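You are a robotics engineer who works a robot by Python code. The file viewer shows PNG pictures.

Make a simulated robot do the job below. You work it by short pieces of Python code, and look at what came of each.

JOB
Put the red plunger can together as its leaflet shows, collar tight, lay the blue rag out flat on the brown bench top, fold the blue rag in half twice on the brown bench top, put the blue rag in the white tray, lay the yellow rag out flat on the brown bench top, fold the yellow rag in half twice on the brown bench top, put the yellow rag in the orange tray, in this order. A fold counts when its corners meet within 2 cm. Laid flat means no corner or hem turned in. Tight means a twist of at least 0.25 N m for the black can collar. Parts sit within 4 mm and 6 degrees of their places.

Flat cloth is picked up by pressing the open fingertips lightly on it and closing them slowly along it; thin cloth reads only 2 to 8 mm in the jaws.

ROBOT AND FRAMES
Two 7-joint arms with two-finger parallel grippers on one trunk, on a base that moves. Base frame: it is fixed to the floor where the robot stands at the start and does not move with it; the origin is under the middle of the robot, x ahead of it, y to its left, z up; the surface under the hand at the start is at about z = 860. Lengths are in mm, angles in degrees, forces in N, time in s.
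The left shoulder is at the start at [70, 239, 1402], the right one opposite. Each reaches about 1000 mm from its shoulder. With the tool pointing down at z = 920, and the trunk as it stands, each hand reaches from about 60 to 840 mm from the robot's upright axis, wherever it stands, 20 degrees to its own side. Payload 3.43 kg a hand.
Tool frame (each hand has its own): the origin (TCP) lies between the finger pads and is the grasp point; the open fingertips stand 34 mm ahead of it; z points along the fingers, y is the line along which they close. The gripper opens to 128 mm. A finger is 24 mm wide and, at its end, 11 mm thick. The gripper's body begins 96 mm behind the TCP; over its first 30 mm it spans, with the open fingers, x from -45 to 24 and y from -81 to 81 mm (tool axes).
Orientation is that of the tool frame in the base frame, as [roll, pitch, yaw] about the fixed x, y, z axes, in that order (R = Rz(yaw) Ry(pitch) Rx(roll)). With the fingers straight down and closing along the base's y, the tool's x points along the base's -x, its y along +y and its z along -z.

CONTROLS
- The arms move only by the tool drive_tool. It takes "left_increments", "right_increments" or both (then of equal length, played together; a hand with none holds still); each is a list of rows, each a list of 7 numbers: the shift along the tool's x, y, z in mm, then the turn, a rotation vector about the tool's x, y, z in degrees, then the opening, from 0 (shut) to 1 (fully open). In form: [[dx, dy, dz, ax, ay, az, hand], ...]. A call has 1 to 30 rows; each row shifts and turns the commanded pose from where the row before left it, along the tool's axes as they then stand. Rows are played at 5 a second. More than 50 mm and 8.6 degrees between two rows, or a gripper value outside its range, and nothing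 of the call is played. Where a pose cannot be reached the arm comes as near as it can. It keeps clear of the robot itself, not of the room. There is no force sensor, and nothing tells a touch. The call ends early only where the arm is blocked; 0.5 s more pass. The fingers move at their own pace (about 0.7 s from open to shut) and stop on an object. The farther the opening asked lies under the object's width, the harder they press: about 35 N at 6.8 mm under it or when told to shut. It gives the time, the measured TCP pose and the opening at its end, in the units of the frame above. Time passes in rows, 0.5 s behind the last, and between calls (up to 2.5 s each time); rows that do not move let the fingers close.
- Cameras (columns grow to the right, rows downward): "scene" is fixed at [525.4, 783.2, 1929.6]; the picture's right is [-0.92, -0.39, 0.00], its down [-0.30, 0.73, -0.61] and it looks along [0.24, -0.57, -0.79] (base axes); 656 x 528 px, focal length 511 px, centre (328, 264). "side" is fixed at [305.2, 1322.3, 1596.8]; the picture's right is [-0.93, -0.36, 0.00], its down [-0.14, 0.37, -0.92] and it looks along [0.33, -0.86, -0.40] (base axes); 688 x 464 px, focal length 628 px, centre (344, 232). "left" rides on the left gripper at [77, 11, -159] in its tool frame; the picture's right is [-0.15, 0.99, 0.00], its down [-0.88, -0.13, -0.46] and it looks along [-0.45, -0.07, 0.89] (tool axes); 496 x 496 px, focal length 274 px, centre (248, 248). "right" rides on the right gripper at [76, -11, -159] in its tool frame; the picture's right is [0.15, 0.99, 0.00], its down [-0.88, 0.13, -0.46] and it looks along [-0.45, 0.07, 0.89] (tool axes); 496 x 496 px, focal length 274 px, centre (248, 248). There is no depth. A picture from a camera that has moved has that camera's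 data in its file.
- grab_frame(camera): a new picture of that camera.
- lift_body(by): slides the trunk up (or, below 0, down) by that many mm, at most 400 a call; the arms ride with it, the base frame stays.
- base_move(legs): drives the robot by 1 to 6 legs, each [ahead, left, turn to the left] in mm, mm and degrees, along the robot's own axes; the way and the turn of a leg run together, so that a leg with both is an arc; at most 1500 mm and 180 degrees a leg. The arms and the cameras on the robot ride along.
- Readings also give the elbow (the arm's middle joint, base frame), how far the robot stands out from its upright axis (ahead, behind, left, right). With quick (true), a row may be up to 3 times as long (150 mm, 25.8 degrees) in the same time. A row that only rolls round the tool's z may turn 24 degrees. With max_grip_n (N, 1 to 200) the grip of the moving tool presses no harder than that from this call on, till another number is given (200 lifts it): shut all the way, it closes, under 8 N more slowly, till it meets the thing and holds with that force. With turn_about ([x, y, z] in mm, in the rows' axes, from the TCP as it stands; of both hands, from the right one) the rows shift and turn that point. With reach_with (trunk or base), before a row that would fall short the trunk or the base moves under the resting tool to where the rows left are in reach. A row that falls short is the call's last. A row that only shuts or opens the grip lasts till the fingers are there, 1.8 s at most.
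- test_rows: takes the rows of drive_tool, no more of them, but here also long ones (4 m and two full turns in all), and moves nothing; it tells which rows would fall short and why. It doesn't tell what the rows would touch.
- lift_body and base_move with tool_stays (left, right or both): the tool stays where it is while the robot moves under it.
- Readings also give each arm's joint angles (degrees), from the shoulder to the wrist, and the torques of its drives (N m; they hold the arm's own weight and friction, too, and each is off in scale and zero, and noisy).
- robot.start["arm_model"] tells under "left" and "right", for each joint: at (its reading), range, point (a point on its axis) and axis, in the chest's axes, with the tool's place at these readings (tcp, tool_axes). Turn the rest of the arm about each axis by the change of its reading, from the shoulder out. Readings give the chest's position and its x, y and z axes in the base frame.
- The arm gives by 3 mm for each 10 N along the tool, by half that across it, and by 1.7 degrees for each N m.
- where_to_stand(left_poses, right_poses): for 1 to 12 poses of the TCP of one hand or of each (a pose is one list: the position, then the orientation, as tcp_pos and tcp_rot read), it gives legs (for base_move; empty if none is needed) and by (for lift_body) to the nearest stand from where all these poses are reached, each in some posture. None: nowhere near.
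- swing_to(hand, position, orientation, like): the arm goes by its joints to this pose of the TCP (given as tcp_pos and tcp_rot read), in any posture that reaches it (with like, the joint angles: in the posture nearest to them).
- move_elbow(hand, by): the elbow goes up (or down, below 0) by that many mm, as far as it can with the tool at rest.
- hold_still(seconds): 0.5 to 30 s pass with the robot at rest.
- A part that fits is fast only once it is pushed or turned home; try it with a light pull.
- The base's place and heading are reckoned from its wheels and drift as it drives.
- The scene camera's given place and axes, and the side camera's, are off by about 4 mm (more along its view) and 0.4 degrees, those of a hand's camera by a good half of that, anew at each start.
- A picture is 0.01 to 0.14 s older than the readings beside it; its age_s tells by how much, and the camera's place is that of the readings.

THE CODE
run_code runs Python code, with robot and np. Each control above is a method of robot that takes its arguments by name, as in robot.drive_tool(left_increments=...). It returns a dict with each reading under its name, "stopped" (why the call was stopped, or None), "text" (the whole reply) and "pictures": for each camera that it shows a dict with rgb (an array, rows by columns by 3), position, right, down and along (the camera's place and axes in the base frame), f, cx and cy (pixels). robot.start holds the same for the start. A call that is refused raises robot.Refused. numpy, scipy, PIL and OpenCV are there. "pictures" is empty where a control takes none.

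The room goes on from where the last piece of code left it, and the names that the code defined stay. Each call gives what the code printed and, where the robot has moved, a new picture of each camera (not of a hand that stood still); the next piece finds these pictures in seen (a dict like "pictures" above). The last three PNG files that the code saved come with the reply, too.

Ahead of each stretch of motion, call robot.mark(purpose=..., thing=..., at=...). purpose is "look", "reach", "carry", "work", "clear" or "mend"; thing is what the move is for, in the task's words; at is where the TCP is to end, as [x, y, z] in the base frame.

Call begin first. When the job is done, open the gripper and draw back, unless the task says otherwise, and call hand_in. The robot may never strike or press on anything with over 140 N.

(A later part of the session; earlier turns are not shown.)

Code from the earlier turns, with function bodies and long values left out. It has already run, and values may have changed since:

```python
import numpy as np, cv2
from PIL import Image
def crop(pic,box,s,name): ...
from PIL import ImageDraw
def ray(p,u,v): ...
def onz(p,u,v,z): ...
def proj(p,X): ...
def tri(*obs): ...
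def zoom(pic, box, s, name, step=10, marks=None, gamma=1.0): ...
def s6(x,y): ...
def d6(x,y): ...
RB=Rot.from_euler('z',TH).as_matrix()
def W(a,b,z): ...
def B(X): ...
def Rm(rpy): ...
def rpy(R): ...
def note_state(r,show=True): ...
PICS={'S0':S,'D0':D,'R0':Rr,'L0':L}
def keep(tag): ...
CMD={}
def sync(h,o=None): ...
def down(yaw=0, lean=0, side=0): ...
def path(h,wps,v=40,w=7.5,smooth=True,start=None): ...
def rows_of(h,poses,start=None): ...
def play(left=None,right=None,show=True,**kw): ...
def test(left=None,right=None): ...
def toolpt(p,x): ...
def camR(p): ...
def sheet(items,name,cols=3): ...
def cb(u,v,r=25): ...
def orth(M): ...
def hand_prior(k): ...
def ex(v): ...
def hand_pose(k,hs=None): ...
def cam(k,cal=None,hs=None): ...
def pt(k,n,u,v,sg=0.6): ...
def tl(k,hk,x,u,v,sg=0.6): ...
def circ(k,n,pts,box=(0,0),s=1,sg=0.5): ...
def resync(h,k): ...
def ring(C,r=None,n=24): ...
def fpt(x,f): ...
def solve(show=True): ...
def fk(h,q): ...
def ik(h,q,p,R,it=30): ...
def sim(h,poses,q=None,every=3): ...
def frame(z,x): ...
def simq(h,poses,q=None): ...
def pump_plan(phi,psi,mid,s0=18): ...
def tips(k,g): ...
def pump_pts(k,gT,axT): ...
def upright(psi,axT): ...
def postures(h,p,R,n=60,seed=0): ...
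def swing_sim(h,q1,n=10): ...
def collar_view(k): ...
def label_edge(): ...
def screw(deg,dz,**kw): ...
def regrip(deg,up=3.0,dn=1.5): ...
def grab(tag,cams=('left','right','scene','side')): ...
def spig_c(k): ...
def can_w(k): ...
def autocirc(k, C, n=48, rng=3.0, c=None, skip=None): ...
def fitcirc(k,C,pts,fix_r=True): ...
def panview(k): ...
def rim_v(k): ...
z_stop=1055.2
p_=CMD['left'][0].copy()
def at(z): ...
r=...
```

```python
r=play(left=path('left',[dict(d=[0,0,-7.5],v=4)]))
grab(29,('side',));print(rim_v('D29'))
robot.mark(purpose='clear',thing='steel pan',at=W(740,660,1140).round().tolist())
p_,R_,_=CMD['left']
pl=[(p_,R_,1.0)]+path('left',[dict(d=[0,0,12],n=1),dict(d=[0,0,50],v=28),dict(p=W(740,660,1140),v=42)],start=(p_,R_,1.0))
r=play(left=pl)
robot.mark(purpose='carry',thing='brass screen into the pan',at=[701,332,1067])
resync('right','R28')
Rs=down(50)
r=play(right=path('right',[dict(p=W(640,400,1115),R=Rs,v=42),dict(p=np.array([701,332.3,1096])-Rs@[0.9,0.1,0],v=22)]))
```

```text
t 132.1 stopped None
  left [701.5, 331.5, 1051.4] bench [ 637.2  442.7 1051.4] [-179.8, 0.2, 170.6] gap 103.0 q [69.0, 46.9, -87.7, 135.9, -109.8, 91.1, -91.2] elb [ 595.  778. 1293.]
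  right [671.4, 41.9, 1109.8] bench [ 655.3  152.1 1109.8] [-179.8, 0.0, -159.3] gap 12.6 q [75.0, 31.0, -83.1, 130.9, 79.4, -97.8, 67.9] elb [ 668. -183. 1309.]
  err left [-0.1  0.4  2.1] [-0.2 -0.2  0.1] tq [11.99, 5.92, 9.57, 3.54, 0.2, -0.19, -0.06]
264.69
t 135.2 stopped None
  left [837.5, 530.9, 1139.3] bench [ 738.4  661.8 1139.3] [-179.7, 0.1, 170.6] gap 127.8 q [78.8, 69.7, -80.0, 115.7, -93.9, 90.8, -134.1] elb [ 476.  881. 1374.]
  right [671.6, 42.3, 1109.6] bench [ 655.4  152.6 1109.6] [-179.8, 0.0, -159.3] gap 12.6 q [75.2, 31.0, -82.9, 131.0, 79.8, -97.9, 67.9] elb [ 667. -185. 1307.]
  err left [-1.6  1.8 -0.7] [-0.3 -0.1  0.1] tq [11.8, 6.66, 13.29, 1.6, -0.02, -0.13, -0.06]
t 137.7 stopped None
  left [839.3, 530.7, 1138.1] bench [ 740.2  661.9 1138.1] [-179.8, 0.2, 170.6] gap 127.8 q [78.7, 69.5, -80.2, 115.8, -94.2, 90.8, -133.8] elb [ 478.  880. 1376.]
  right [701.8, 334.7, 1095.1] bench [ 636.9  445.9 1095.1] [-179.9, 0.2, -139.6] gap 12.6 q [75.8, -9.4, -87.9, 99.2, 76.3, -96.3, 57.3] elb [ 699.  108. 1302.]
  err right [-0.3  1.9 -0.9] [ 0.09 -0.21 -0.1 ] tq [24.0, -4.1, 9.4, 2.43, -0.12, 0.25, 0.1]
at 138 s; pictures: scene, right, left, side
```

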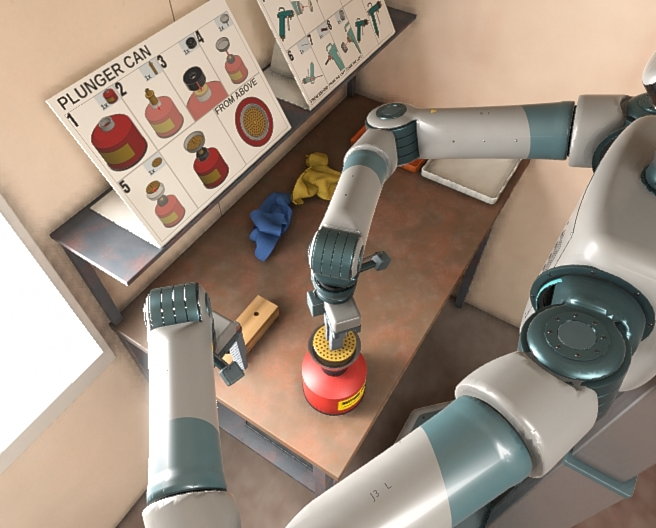

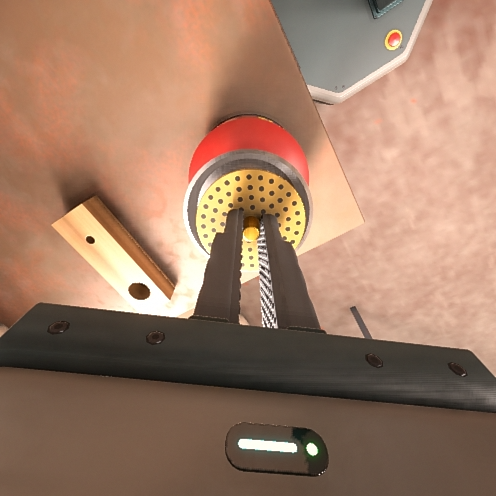

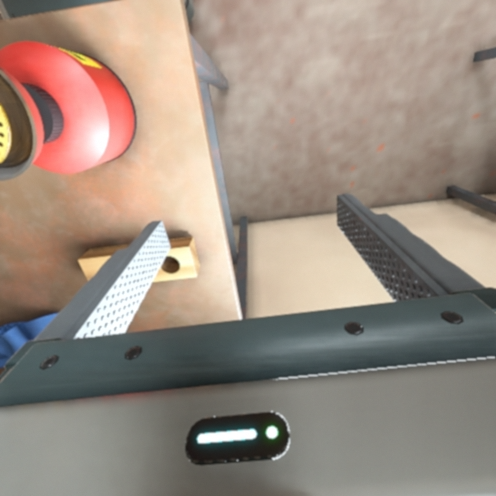

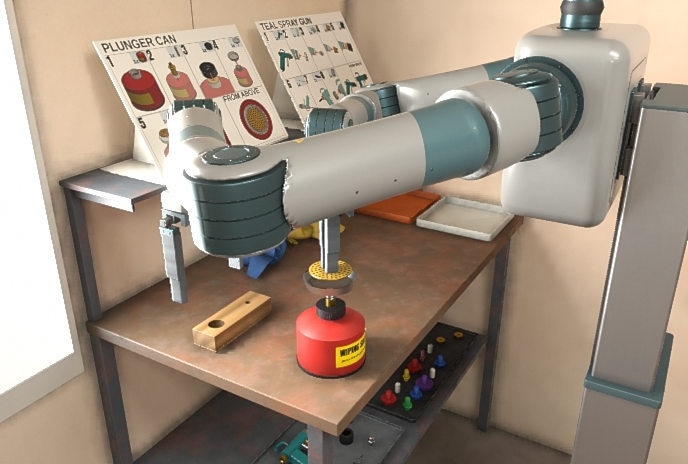

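```python
grab(30)
hp,hR=hand_pose('R30');print(hp,CMD['right'][0])
s0=hp+hR@[0.9,0.1,35.8]
X=np.vstack([ring(np.append(s0,41.5)),ring(np.array([s0[0],s0[1],1043.9,52]),n=36)])
zoom(PICS['R30'],(175,135,330,290),6,'a.png',marks=proj(cam('R30'),X))
zoom(PICS['D30'],(295,240,365,320),10,'b.png',marks=proj(cam('D30'),X))
```

```text
[ 701.56829339  334.29917396 1095.37821603] [ 701.74931017  332.80846265 1096.        ]
at 138 s; pictures: a.png, b.png
```

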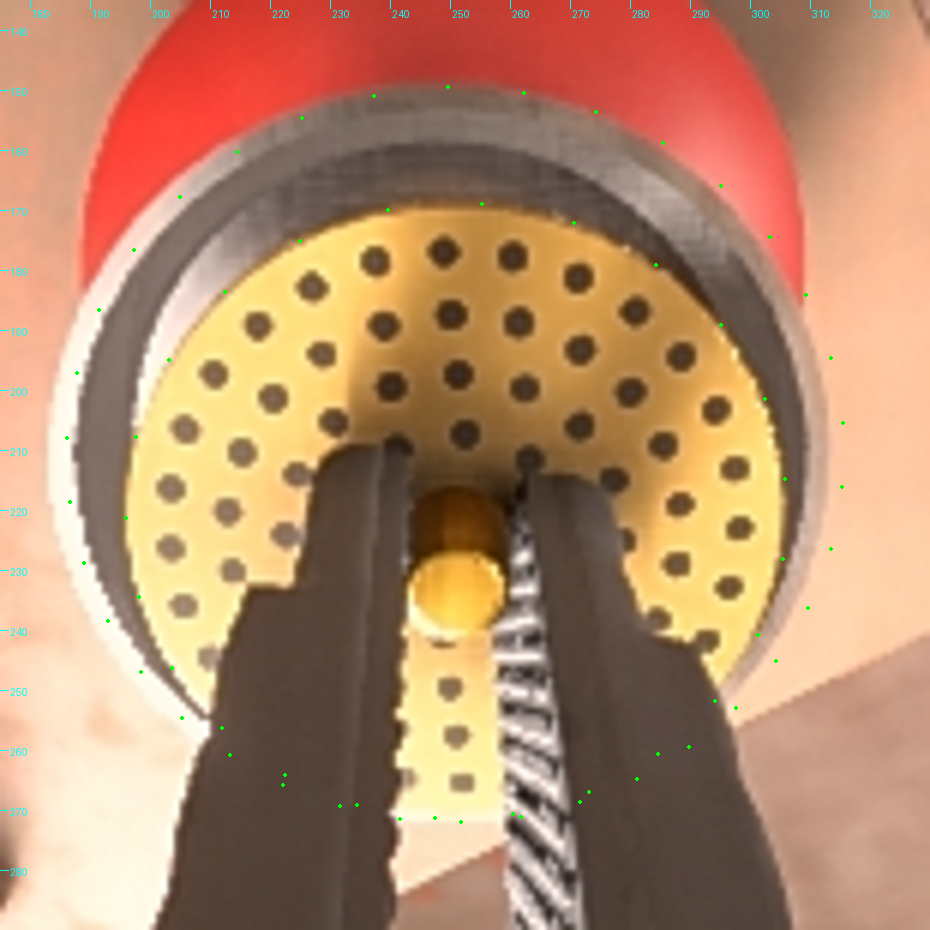

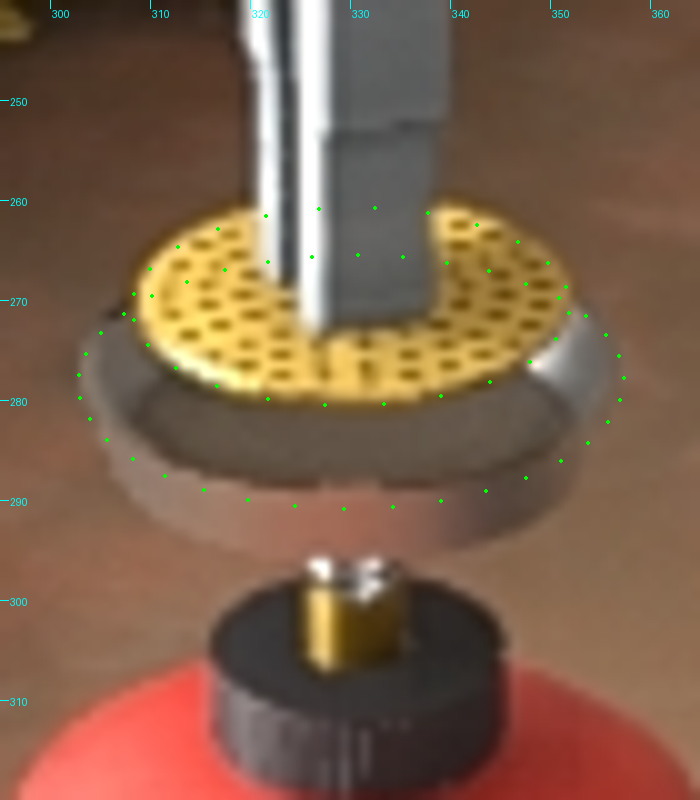

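```python
r=play(right=path('right',[dict(d=Rs@[0.3,-2.3,10],n=1),dict(d=[0,0,-21.5],v=6)]))
grab(31)
hp,hR=hand_pose('R31');print(hp,CMD['right'][0])
zoom(PICS['R31'],(165,135,335,300),5,'a.png')
zoom(PICS['D31'],(295,240,365,320),10,'b.png')
```

```text
t 139.2 stopped None
  left [837.8, 530.8, 1139.0] bench [ 738.7  661.8 1139. ] [-179.8, 0.2, 170.6] gap 127.8 q [78.6, 69.5, -80.2, 115.8, -94.2, 90.7, -133.8] elb [ 478.  880. 1376.]
  right [702.5, 332.9, 1069.0] bench [ 637.9  444.3 1069. ] [-180.0, 0.4, -139.6] gap 12.6 q [73.7, -8.9, -89.9, 98.2, 73.9, -94.6, 56.2] elb [ 698.  107. 1287.]
  err right [-0.8  1.9  4.5] [ 0.31 -0.26 -0.1 ] tq [19.67, -2.5, 4.61, 1.35, 0.05, 0.2, -0.04]
[ 702.81555653  332.28389823 1068.69310949] [ 703.0149189   330.86469451 1064.5       ]
at 139 s; pictures: scene, right, side, a.png, b.png
```

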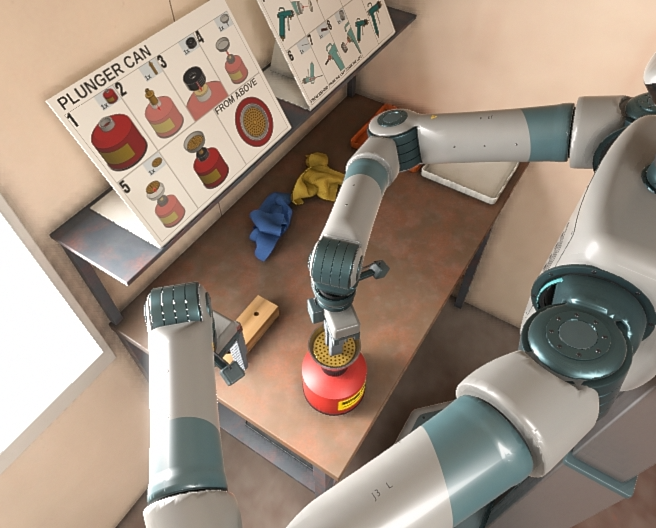

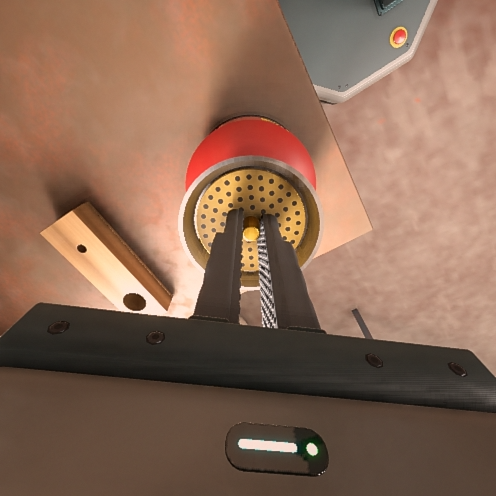

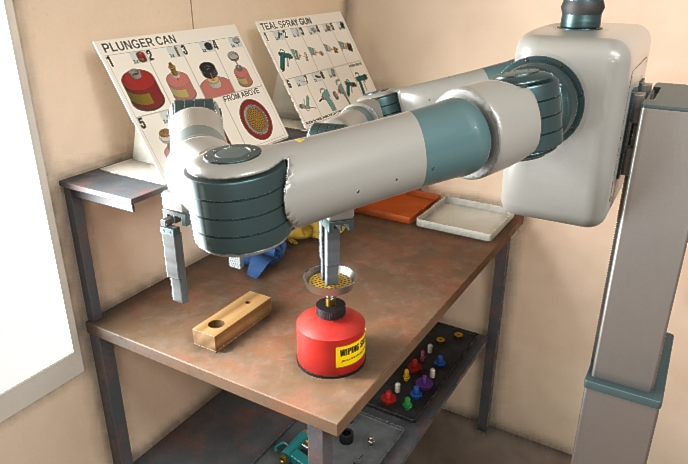

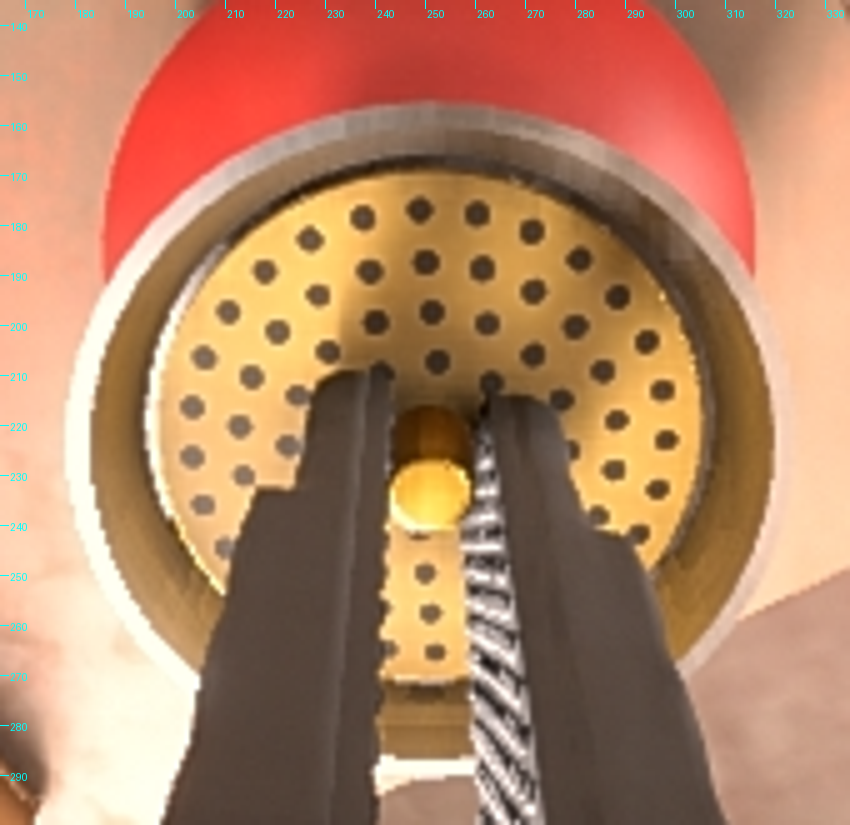

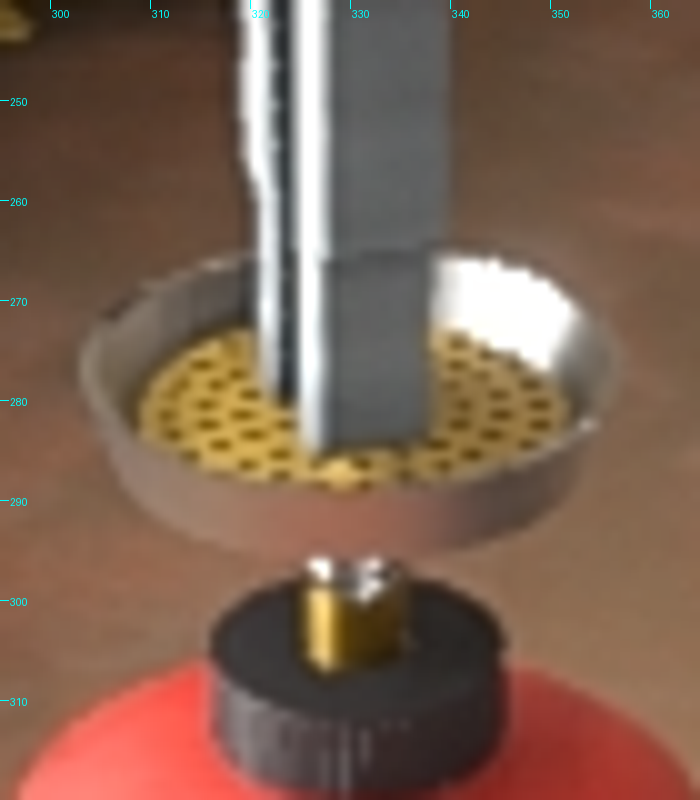

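```python
def avg(c,n=6):
    ps=[robot.grab_frame(camera=c)['pictures'][c] for _ in range(n)]
    p=dict(ps[0]);p['rgb']=np.mean([q['rgb'] for q in ps],0).round().astype(np.uint8);return p
im1=zoom(PICS['S0'],(240,145,360,270),8,None,gamma=.8);im1.save('a.png')
im2=zoom(PICS['D0'],(235,200,355,280),9,None,gamma=.8);im2.save('b.png')
ims=[zoom(PICS['R9'],(150,260,350,345),5,None,gamma=.8),zoom(PICS['R10'],(0,130,200,320),3,None,gamma=.8),zoom(PICS['L20'],(0,260,120,360),4,None,gamma=.8),zoom(PICS['L3'],(0,270,90,380),4,None,gamma=.8)]
o=Image.new('RGB',(1400,1000));o.paste(ims[0],(0,0));o.paste(ims[1],(0,428));o.paste(ims[2],(610,428));o.paste(ims[3],(1020,0));o.save('c.png')
```

```text
at 139 s; pictures: a.png, b.png, c.png
```

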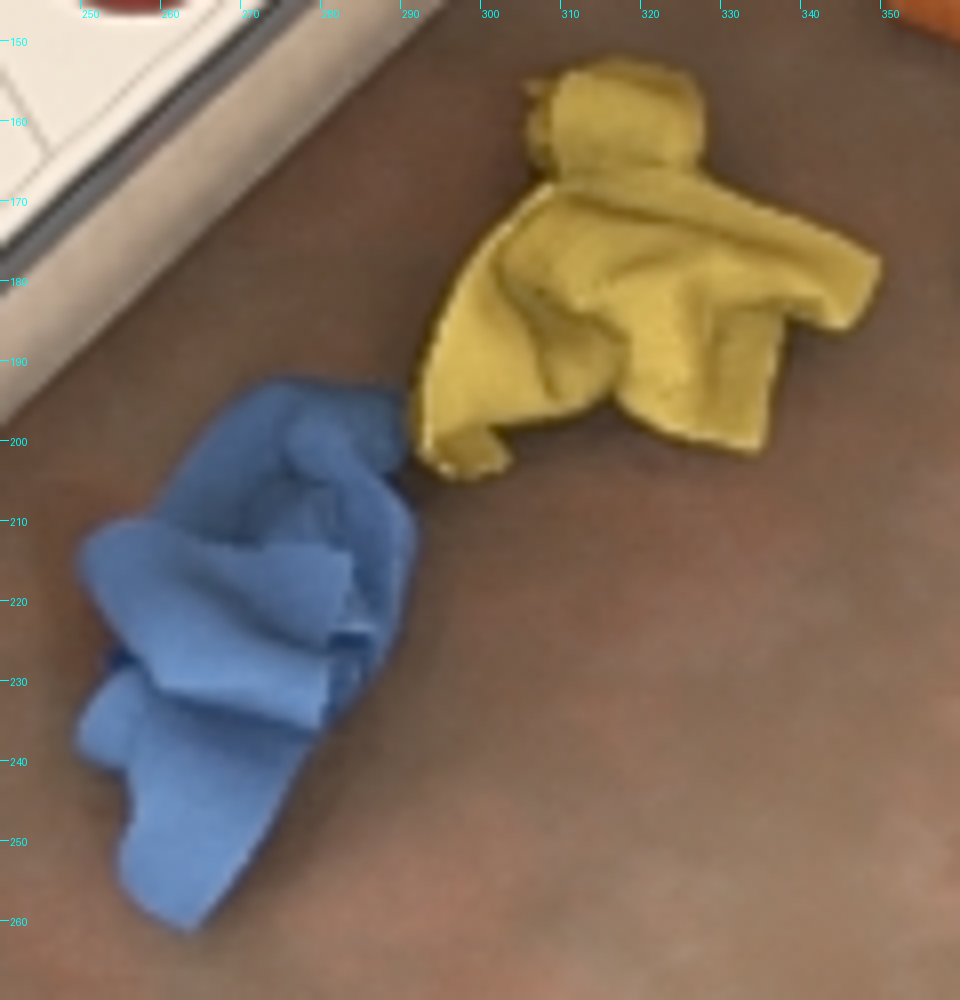

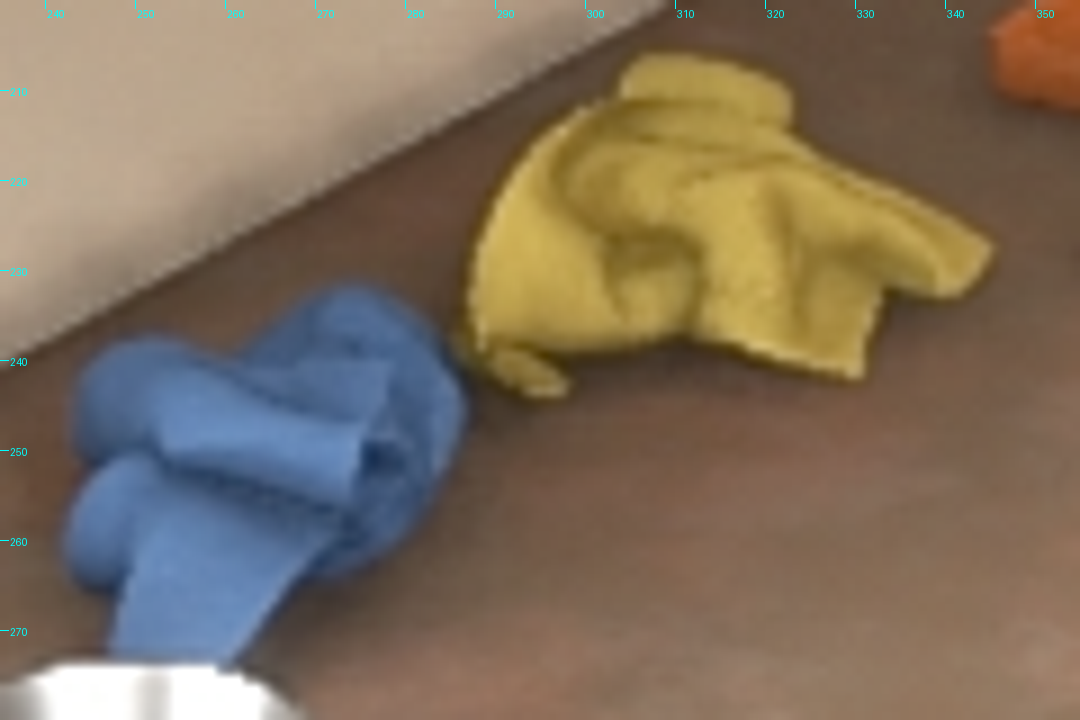

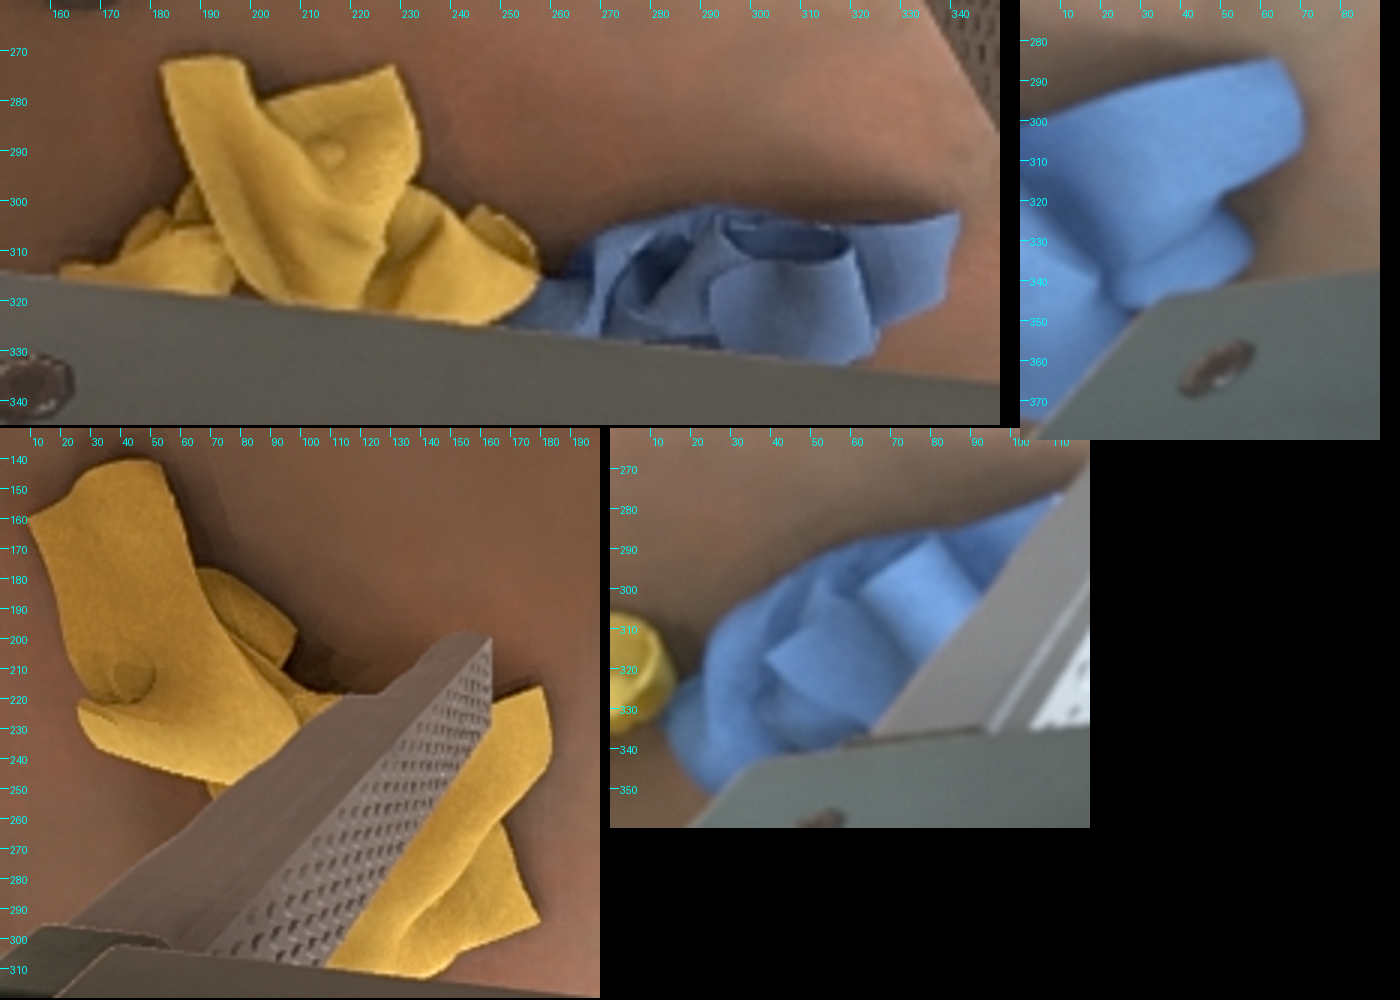

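```python
cS=cam('S0');cD=cam('D0')
def T(*o):
    X,e=tri(*[(cam(k),u_,v_) for k,u_,v_ in o]);return B(X),e
print('blue top corner',T(('S0',283.7,213.6),('D0',278.4,240),('L20',39,317.5)))
print('blue left tip',T(('S0',263.6,261.3),('R9',342,302),('L3',63.5,284.3),('D20',256.5,279)))
print('blue left tip2',T(('S0',255,253),('R9',338.5,319),('L3',71,306)))
print('blue loop',T(('S0',280.5,235.5),('D0',274,255.5),('R9',320,308)))
print('yellow c1',T(('S0',335.3,201.3),('D0',331,242),('R9',228.8,273),('R10',179.5,294.5)))
print('yellow c2',T(('S0',350,177.5),('D0',345.3,227.3),('R9',182,272.3),('R10',180.5,216)))
print('yellow c3',T(('S0',306,155.5),('R10',10,160)),B(onz(cam('R10'),26,221,900)),B(onz(cam('R10'),97,197,862)))
print('shelf',T(('S0',131,282),('D0',133,202)),T(('S0',416,15),('D0',399,96)))
for nm,pts in [('orange',[(351,142),(385,104),(448,127),(415,168)]),('white',[(421,170),(453,129),(523,156),(493,200)])]:
    print(nm,[B(onz(cS,u_,v_,882)).round() for u_,v_ in pts])
print([B(onz(cS,u_,v_,858)).round() for u_,v_ in[(112,326),(352,95),(338,477),(531,158)]])
def ortho(k,z=860,a=(500,1180),b=(-560,620),s=1.0,c=None):
    # top view in the bench frame: up = away from the robot, left = left
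    c=c or cam(k);A=np.arange(a[1],a[0],-1/s);Bb=np.arange(b[1],b[0],-1/s);aa,bb=np.meshgrid(A,Bb,indexing='ij')
    X=np.stack([aa,bb,0*aa+z],-1)@RB.T;uv=proj(c,X).astype(np.float32)-.5
    im=Image.fromarray(cv2.remap(c['rgb'],uv[...,0],uv[...,1],cv2.INTER_CUBIC));d=ImageDraw.Draw(im)
    for x in range(int(np.ceil(a[0]/50))*50,a[1],50):
        d.text((2,(a[1]-x)*s-5),str(x),fill=(0,255,255))
        for y in range(int(np.ceil(b[0]/50))*50,b[1],50):
            px,py=(b[1]-y)*s,(a[1]-x)*s;d.line([px-2,py,px+2,py],fill=(0,255,255));d.line([px,py-2,px,py+2],fill=(0,255,255))
    for y in range(int(np.ceil(b[0]/50))*50,b[1],50): d.text(((b[1]-y)*s-8,2),str(y),fill=(0,255,255))
    return im
ortho('S0').save('a.png')
zoom(PICS['D0'],(55,165,195,225),8,'b.png')
```

```text
blue top corner (array([999.6, 110.2, 910.1]), [1.5, 0.6, 2.0])
blue left tip (array([974.7, 243.6, 860.9]), [2.3, 1.5, 1.2, 0.6])
blue left tip2 (array([1008.1,  241.8,  873.1]), [2.7, 6.7, 6.1])
blue loop (array([967.6, 175.2, 901.5]), [2.2, 1.9, 1.0])
yellow c1 (array([929.7, -44.7, 860.9]), [1.4, 1.4, 1.3, 1.0])
yellow c2 (array([ 941.9, -151.1,  864.4]), [1.5, 0.3, 1.3, 0.4])
yellow c3 (array([1113.7, -169.1,  861. ]), [0.4, 0.4]) [1076.6 -127.2  900. ] [1029.6 -150.7  862. ]
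shelf (array([ 978.5,  591.9, 1180.7]), [1.4, 1.4]) (array([ 960.6, -541.4, 1188.2]), [0.9, 0.9])
orange [array([1014., -278.,  882.]), array([1016., -512.,  882.]), array([ 784., -509.,  882.]), array([ 788., -275.,  882.])]
white [array([ 769., -276.,  882.]), array([ 766., -508.,  882.]), array([ 529., -499.,  882.]), array([ 539., -270.,  882.])]
[array([1174.,  595.,  858.]), array([1155., -528.,  858.]), array([527., 606., 858.]), array([ 508., -534.,  858.])]
at 139 s; pictures: a.png, b.png
```

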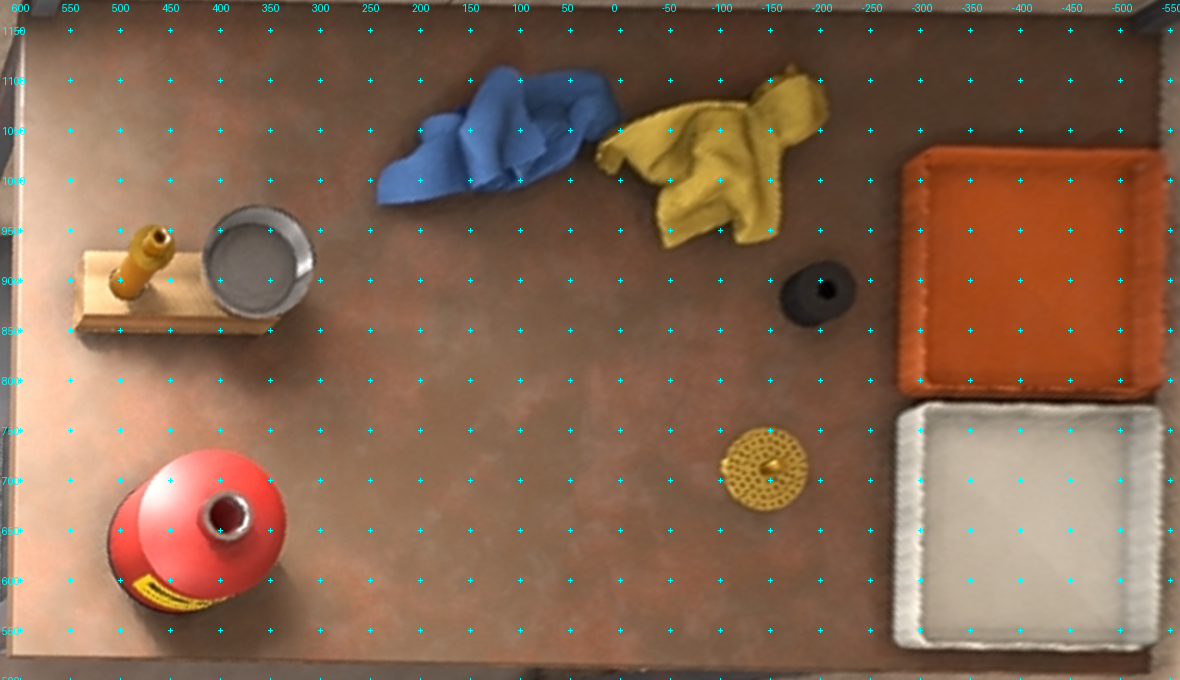

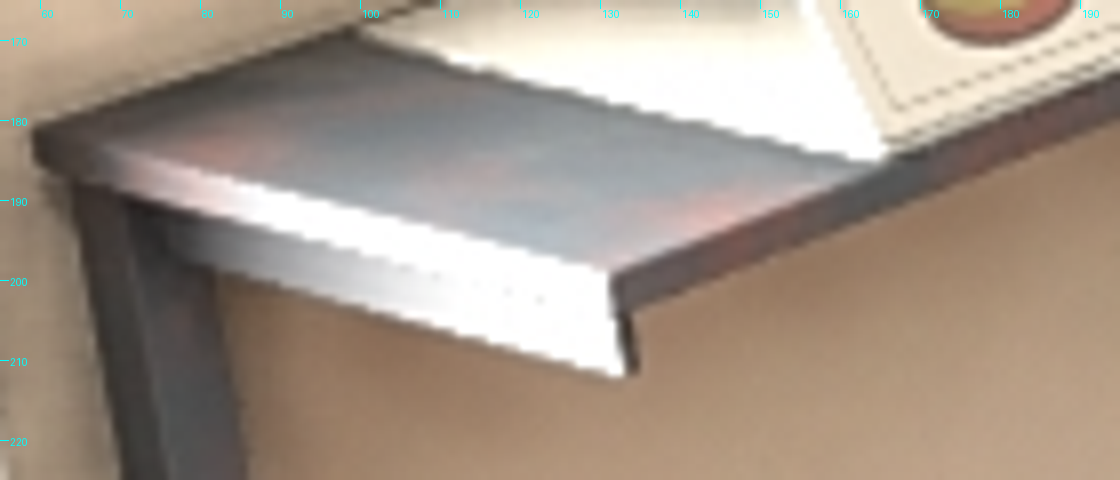

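```python
robot.mark(purpose='clear',thing='brass screen',at=W(730,40,1090).round().tolist())
p_,R_,_=CMD['right'];p2=p_+[0,0,4]
pr=[(p2,R_,0.0),(p2,R_,.22)]+path('right',[dict(d=[0,0,45],v=23),dict(p=W(660,330,1130),R=down(35),v=45),dict(p=W(730,40,1090),R=down(0),o=.45,v=45)],start=(p2,R_,.22))
r=play(right=pr)
robot.mark(purpose='reach',thing='blue rag, left corner',at=W(973,228,891).round().tolist())
r=note_state(robot.base_move(legs=[[0,-110,0]]));print(r['robot x, y, heading'])
sync('left');sync('right')
pl=path('left',[dict(p=W(800,400,1110),R=down(0,10),o=.7),dict(p=W(935,225,985),R=down(0,20),o=.4)])
test(left=pl+path('left',[dict(p=W(973,228,891))],start=pl[-1]))
r=play(left=pl)
print([B(onz(cam('R1'),u_,v_,0)).round() for u_,v_ in[(163,2),(163,40)]])
```

```text
t 143.1 stopped None
  left [838.5, 531.2, 1139.4] bench [ 739.3  662.3 1139.4] [-179.8, 0.2, 170.6] gap 127.8 q [78.6, 69.6, -80.2, 115.6, -94.2, 90.6, -134.1] elb [ 475.  882. 1370.]
  right [726.9, -80.8, 1088.0] bench [ 730.3   40.3 1088. ] [-179.9, 0.2, 170.5] gap 57.4 q [75.3, 46.2, -84.4, 121.8, 78.4, -90.9, 74.7] elb [ 603. -277. 1326.]
  err right [ 0.3  0.3 -2. ] [-0.1 -0.2 -0. ] tq [23.82, 3.35, 8.57, 2.01, -0.17, 0.11, 0.02]
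t 145.2 stopped None
  left [819.8, 423.6, 1140.0] bench [ 738.6  553.1 1140. ] [-179.7, 0.2, 170.6] gap 127.8 q [78.6, 69.7, -80.2, 115.6, -94.2, 90.6, -134.1] elb [ 478.  768. 1374.]
  right [707.5, -186.8, 1089.4] bench [ 728.6  -67.5 1089.4] [-179.9, 0.1, 170.5] gap 57.4 q [75.4, 46.1, -84.4, 121.7, 78.5, -90.9, 74.7] elb [ 603. -386. 1328.]
[248.3, 100.9, -10.0]
17 rows: every row is in reach
t 148.9 stopped None
  left [958.6, 67.1, 983.0] bench [934.4 224.4 983. ] [179.7, 20.1, 170.4] gap 51.1 q [69.0, 22.4, -87.9, 86.4, -128.3, 75.1, -111.2] elb [ 680.  510. 1262.]
  right [707.0, -188.9, 1088.5] bench [ 728.5  -69.6 1088.5] [180.0, 0.1, 170.5] gap 57.4 q [75.3, 46.2, -84.4, 121.9, 78.4, -90.9, 74.8] elb [ 603. -385. 1328.]
  err left [-0.6 -0.6 -2. ] [ 0.28 -0.1   0.  ] tq [18.96, 2.64, 13.53, 3.09, -0.19, -0.38, -0.18]
[array([ 260., -544.,    0.]), array([ 383., -544.,    0.])]
at 149 s; pictures: scene, right, left, side
```

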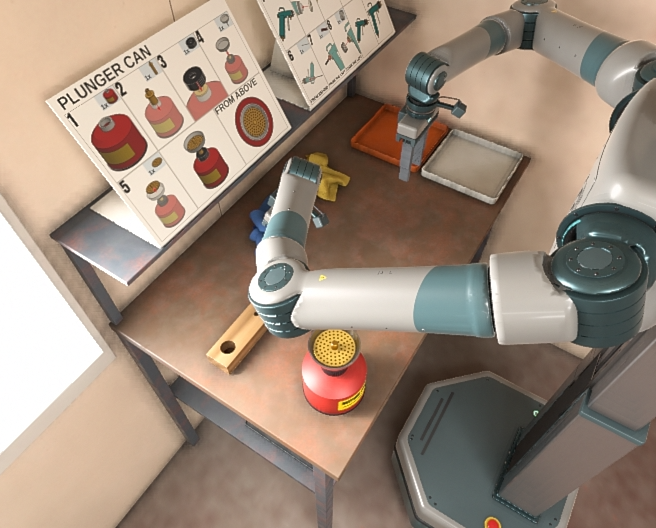

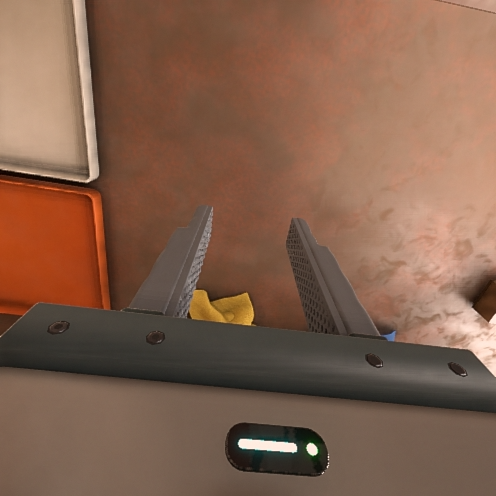

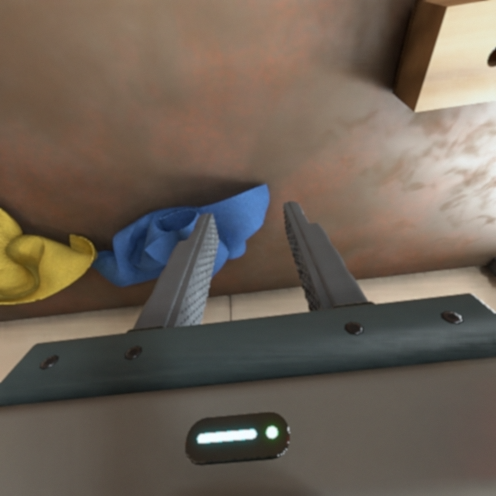

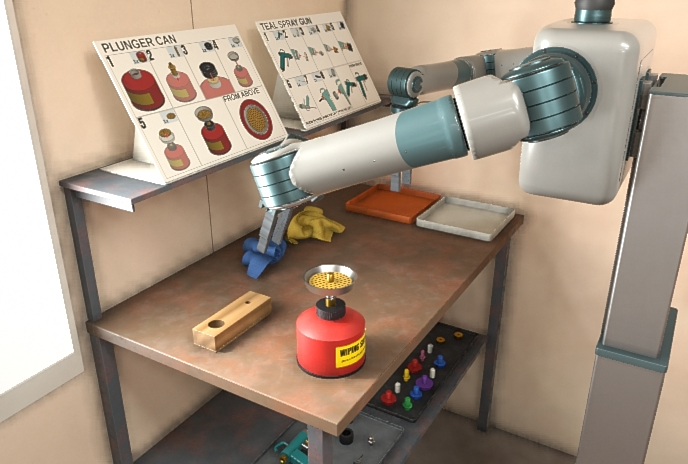

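```python
keep(32)
zoom(PICS['L32'],(85,170,285,300),6,'a.png',gamma=.7)
print(B(onz(cam('L32'),267.5,183.5,861)),T(('S0',263.6,261.3),('L32',267.5,183.5),('D32',256.5,279)))
sheet([('D32',(295,255,365,325),8),('S32',(300,320,370,390),8)],'b.png',2)
zoom(PICS['L8'],(140,50,290,140),7,'c.png',gamma=.7)
```

```text
[975.7 245.5 861. ] (array([975.3, 244.6, 861.7]), [1.5, 0.8, 1.3])
at 149 s; pictures: a.png, b.png, c.png
```

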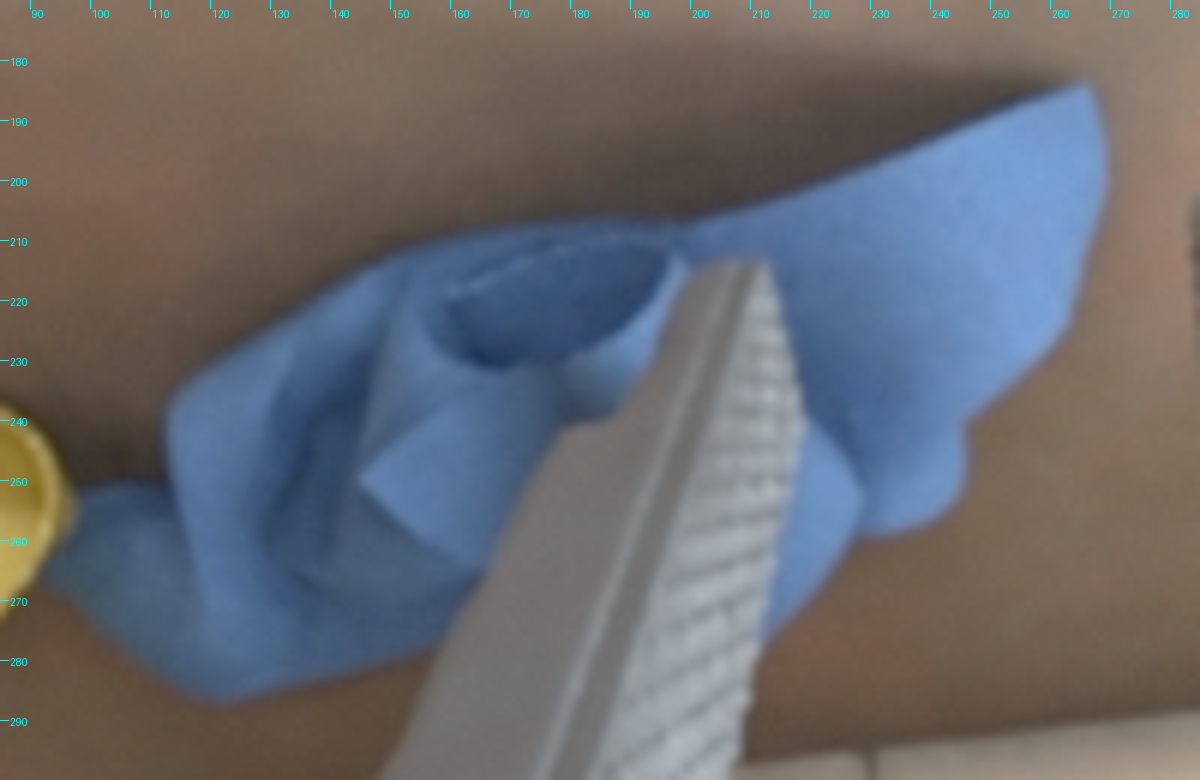

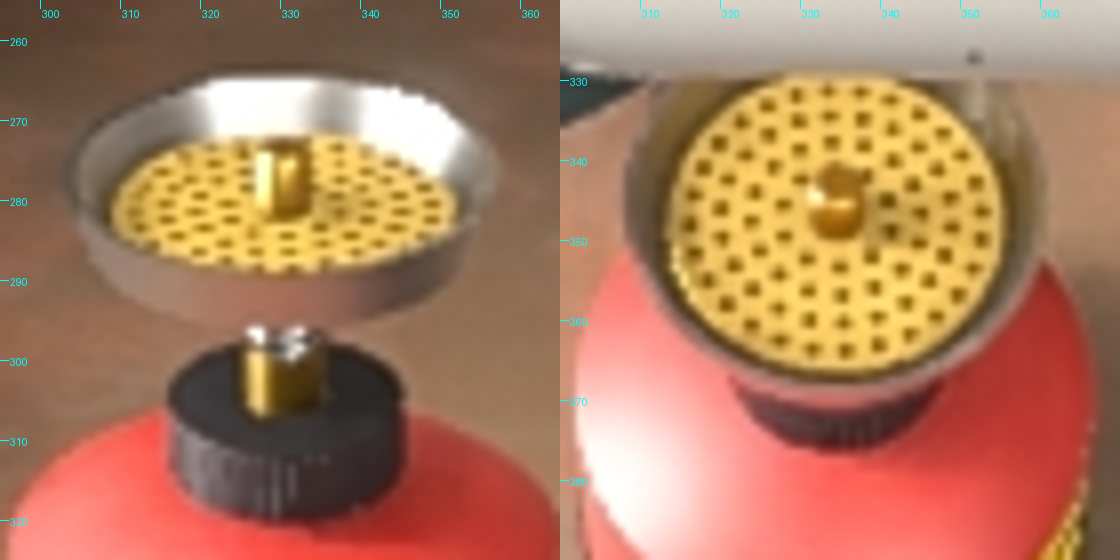

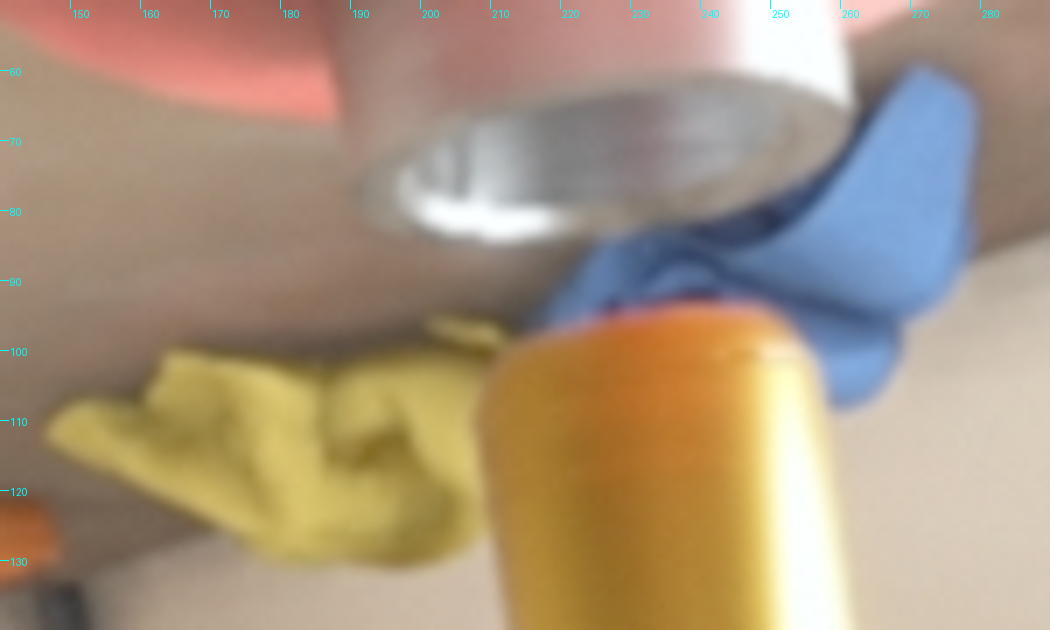

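```python
ZB=858.3
def tcp_for(tip,R): return np.array(tip,float)-34*R[:,2]
resync('left','L32')
Rg=down(0,20);g=tcp_for(W(995,223,ZB+4.1-0.5),Rg)
pl=path('left',[dict(p=g+W(-6,0,35),R=Rg,o=36/128,v=30),dict(p=g+[0,0,6],v=15),dict(p=g,n=1)])
r=play(left=pl);grab(33,('left','side'))
r=play(left=path('left',[dict(o=0.0,n=6)],smooth=False));grab(34,('left','side'))
sheet([('L33',(170,150,320,290),4),('L34',(170,150,320,290),4),('D33',(230,225,300,290),8.5),('D34',(230,225,300,290),8.5)],'a.png',2)
```

```text
t 150.7 stopped None
  left [1007.4, 56.0, 897.7] bench [984.3 221.5 897.7] [-179.8, 20.0, 170.4] gap 35.6 q [64.5, 15.2, -89.2, 64.6, -128.0, 62.7, -121.0] elb [ 679.  458. 1224.]
  right [706.4, -189.9, 1089.6] bench [ 728.1  -70.7 1089.6] [180.0, 0.2, 170.5] gap 57.4 q [75.3, 46.2, -84.4, 121.9, 78.4, -90.9, 74.8] elb [ 603. -385. 1328.]
  err left [ 1.  -1.5  3.9] [-0.19  0.   -0.17] tq [15.92, 1.14, 8.91, 2.22, 0.05, -0.11, -0.22]
t 152.6 stopped None
  left [1007.2, 56.5, 897.4] bench [984.1 222.  897.4] [179.9, 20.1, 170.1] gap 2.5 q [64.5, 15.1, -89.4, 64.6, -128.2, 62.6, -121.2] elb [ 679.  458. 1224.]
  right [706.0, -188.5, 1088.2] bench [ 727.4  -69.4 1088.2] [180.0, 0.1, 170.5] gap 57.4 q [75.3, 46.2, -84.4, 121.8, 78.4, -90.9, 74.7] elb [ 603. -385. 1328.]
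  err left [ 0.7 -1.   3.6] [ 0.09 -0.1  -0.37] tq [16.51, 1.09, 8.23, 3.26, 0.23, -0.05, -0.07]
at 153 s; pictures: scene, left, side, a.png
```

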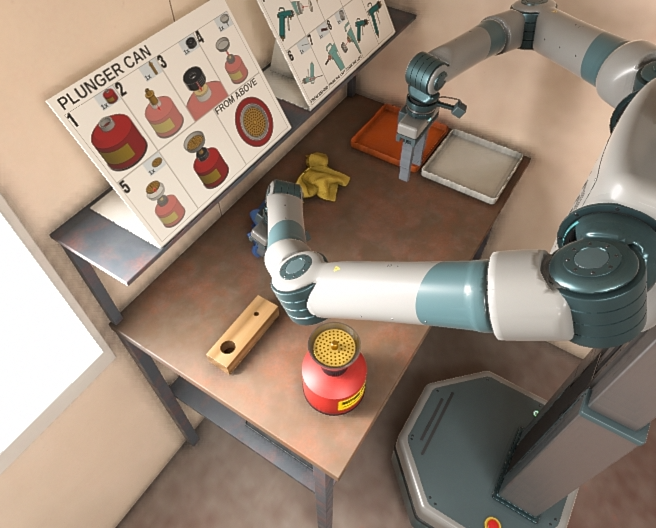

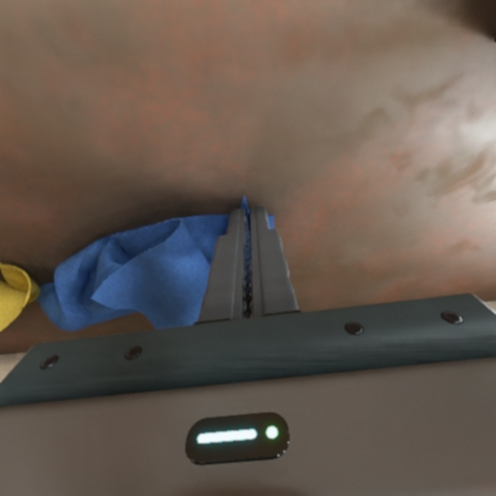

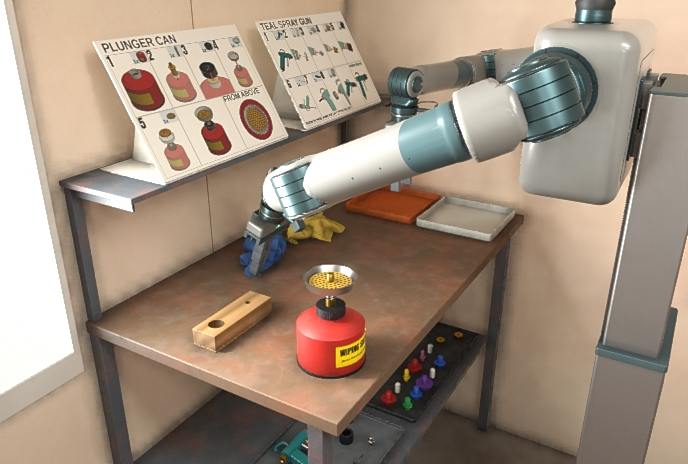

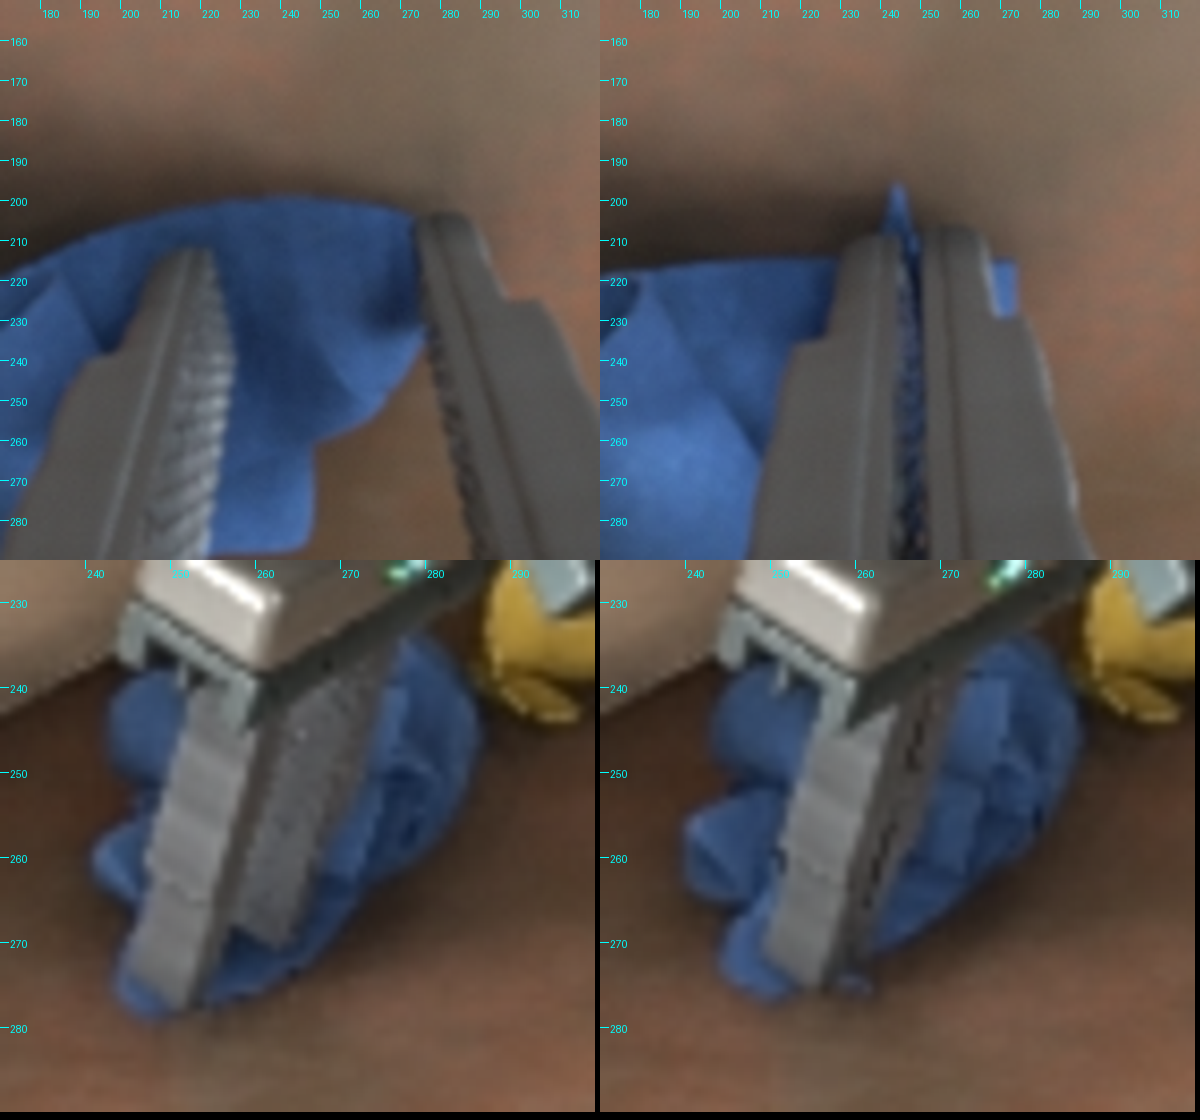

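```python
robot.mark(purpose='work',thing='blue rag: lift by a corner to lay it out',at=W(780,215,1290).round().tolist())
pl=path('left',[dict(d=W(-12,0,30),v=15),dict(p=W(880,225,1010),v=32),dict(p=W(800,220,1150),R=down(0,10),v=36),dict(p=W(780,215,1290),R=down(0,0),v=36)])
test(left=pl)
r=play(left=pl)
```

```text
17 rows: every row is in reach
t 156.6 stopped None
  left [805.2, 82.6, 1290.4] bench [ 780.5  214.4 1290.4] [-180.0, 0.0, 170.2] gap 2.5 q [98.4, 26.0, -81.7, 105.5, -79.7, 99.4, -99.1] elb [ 689.  536. 1471.]
  right [706.5, -188.4, 1087.9] bench [ 727.9  -69.2 1087.9] [180.0, 0.1, 170.5] gap 57.4 q [75.1, 46.2, -84.2, 121.8, 78.3, -91.0, 74.7] elb [ 603. -386. 1329.]
  err left [ 0.5 -0.6  0.4] [-0.   0.  -0.3] tq [18.15, 0.64, 13.95, -1.04, 0.09, -0.06, -0.14]
at 157 s; pictures: scene, left, side
```

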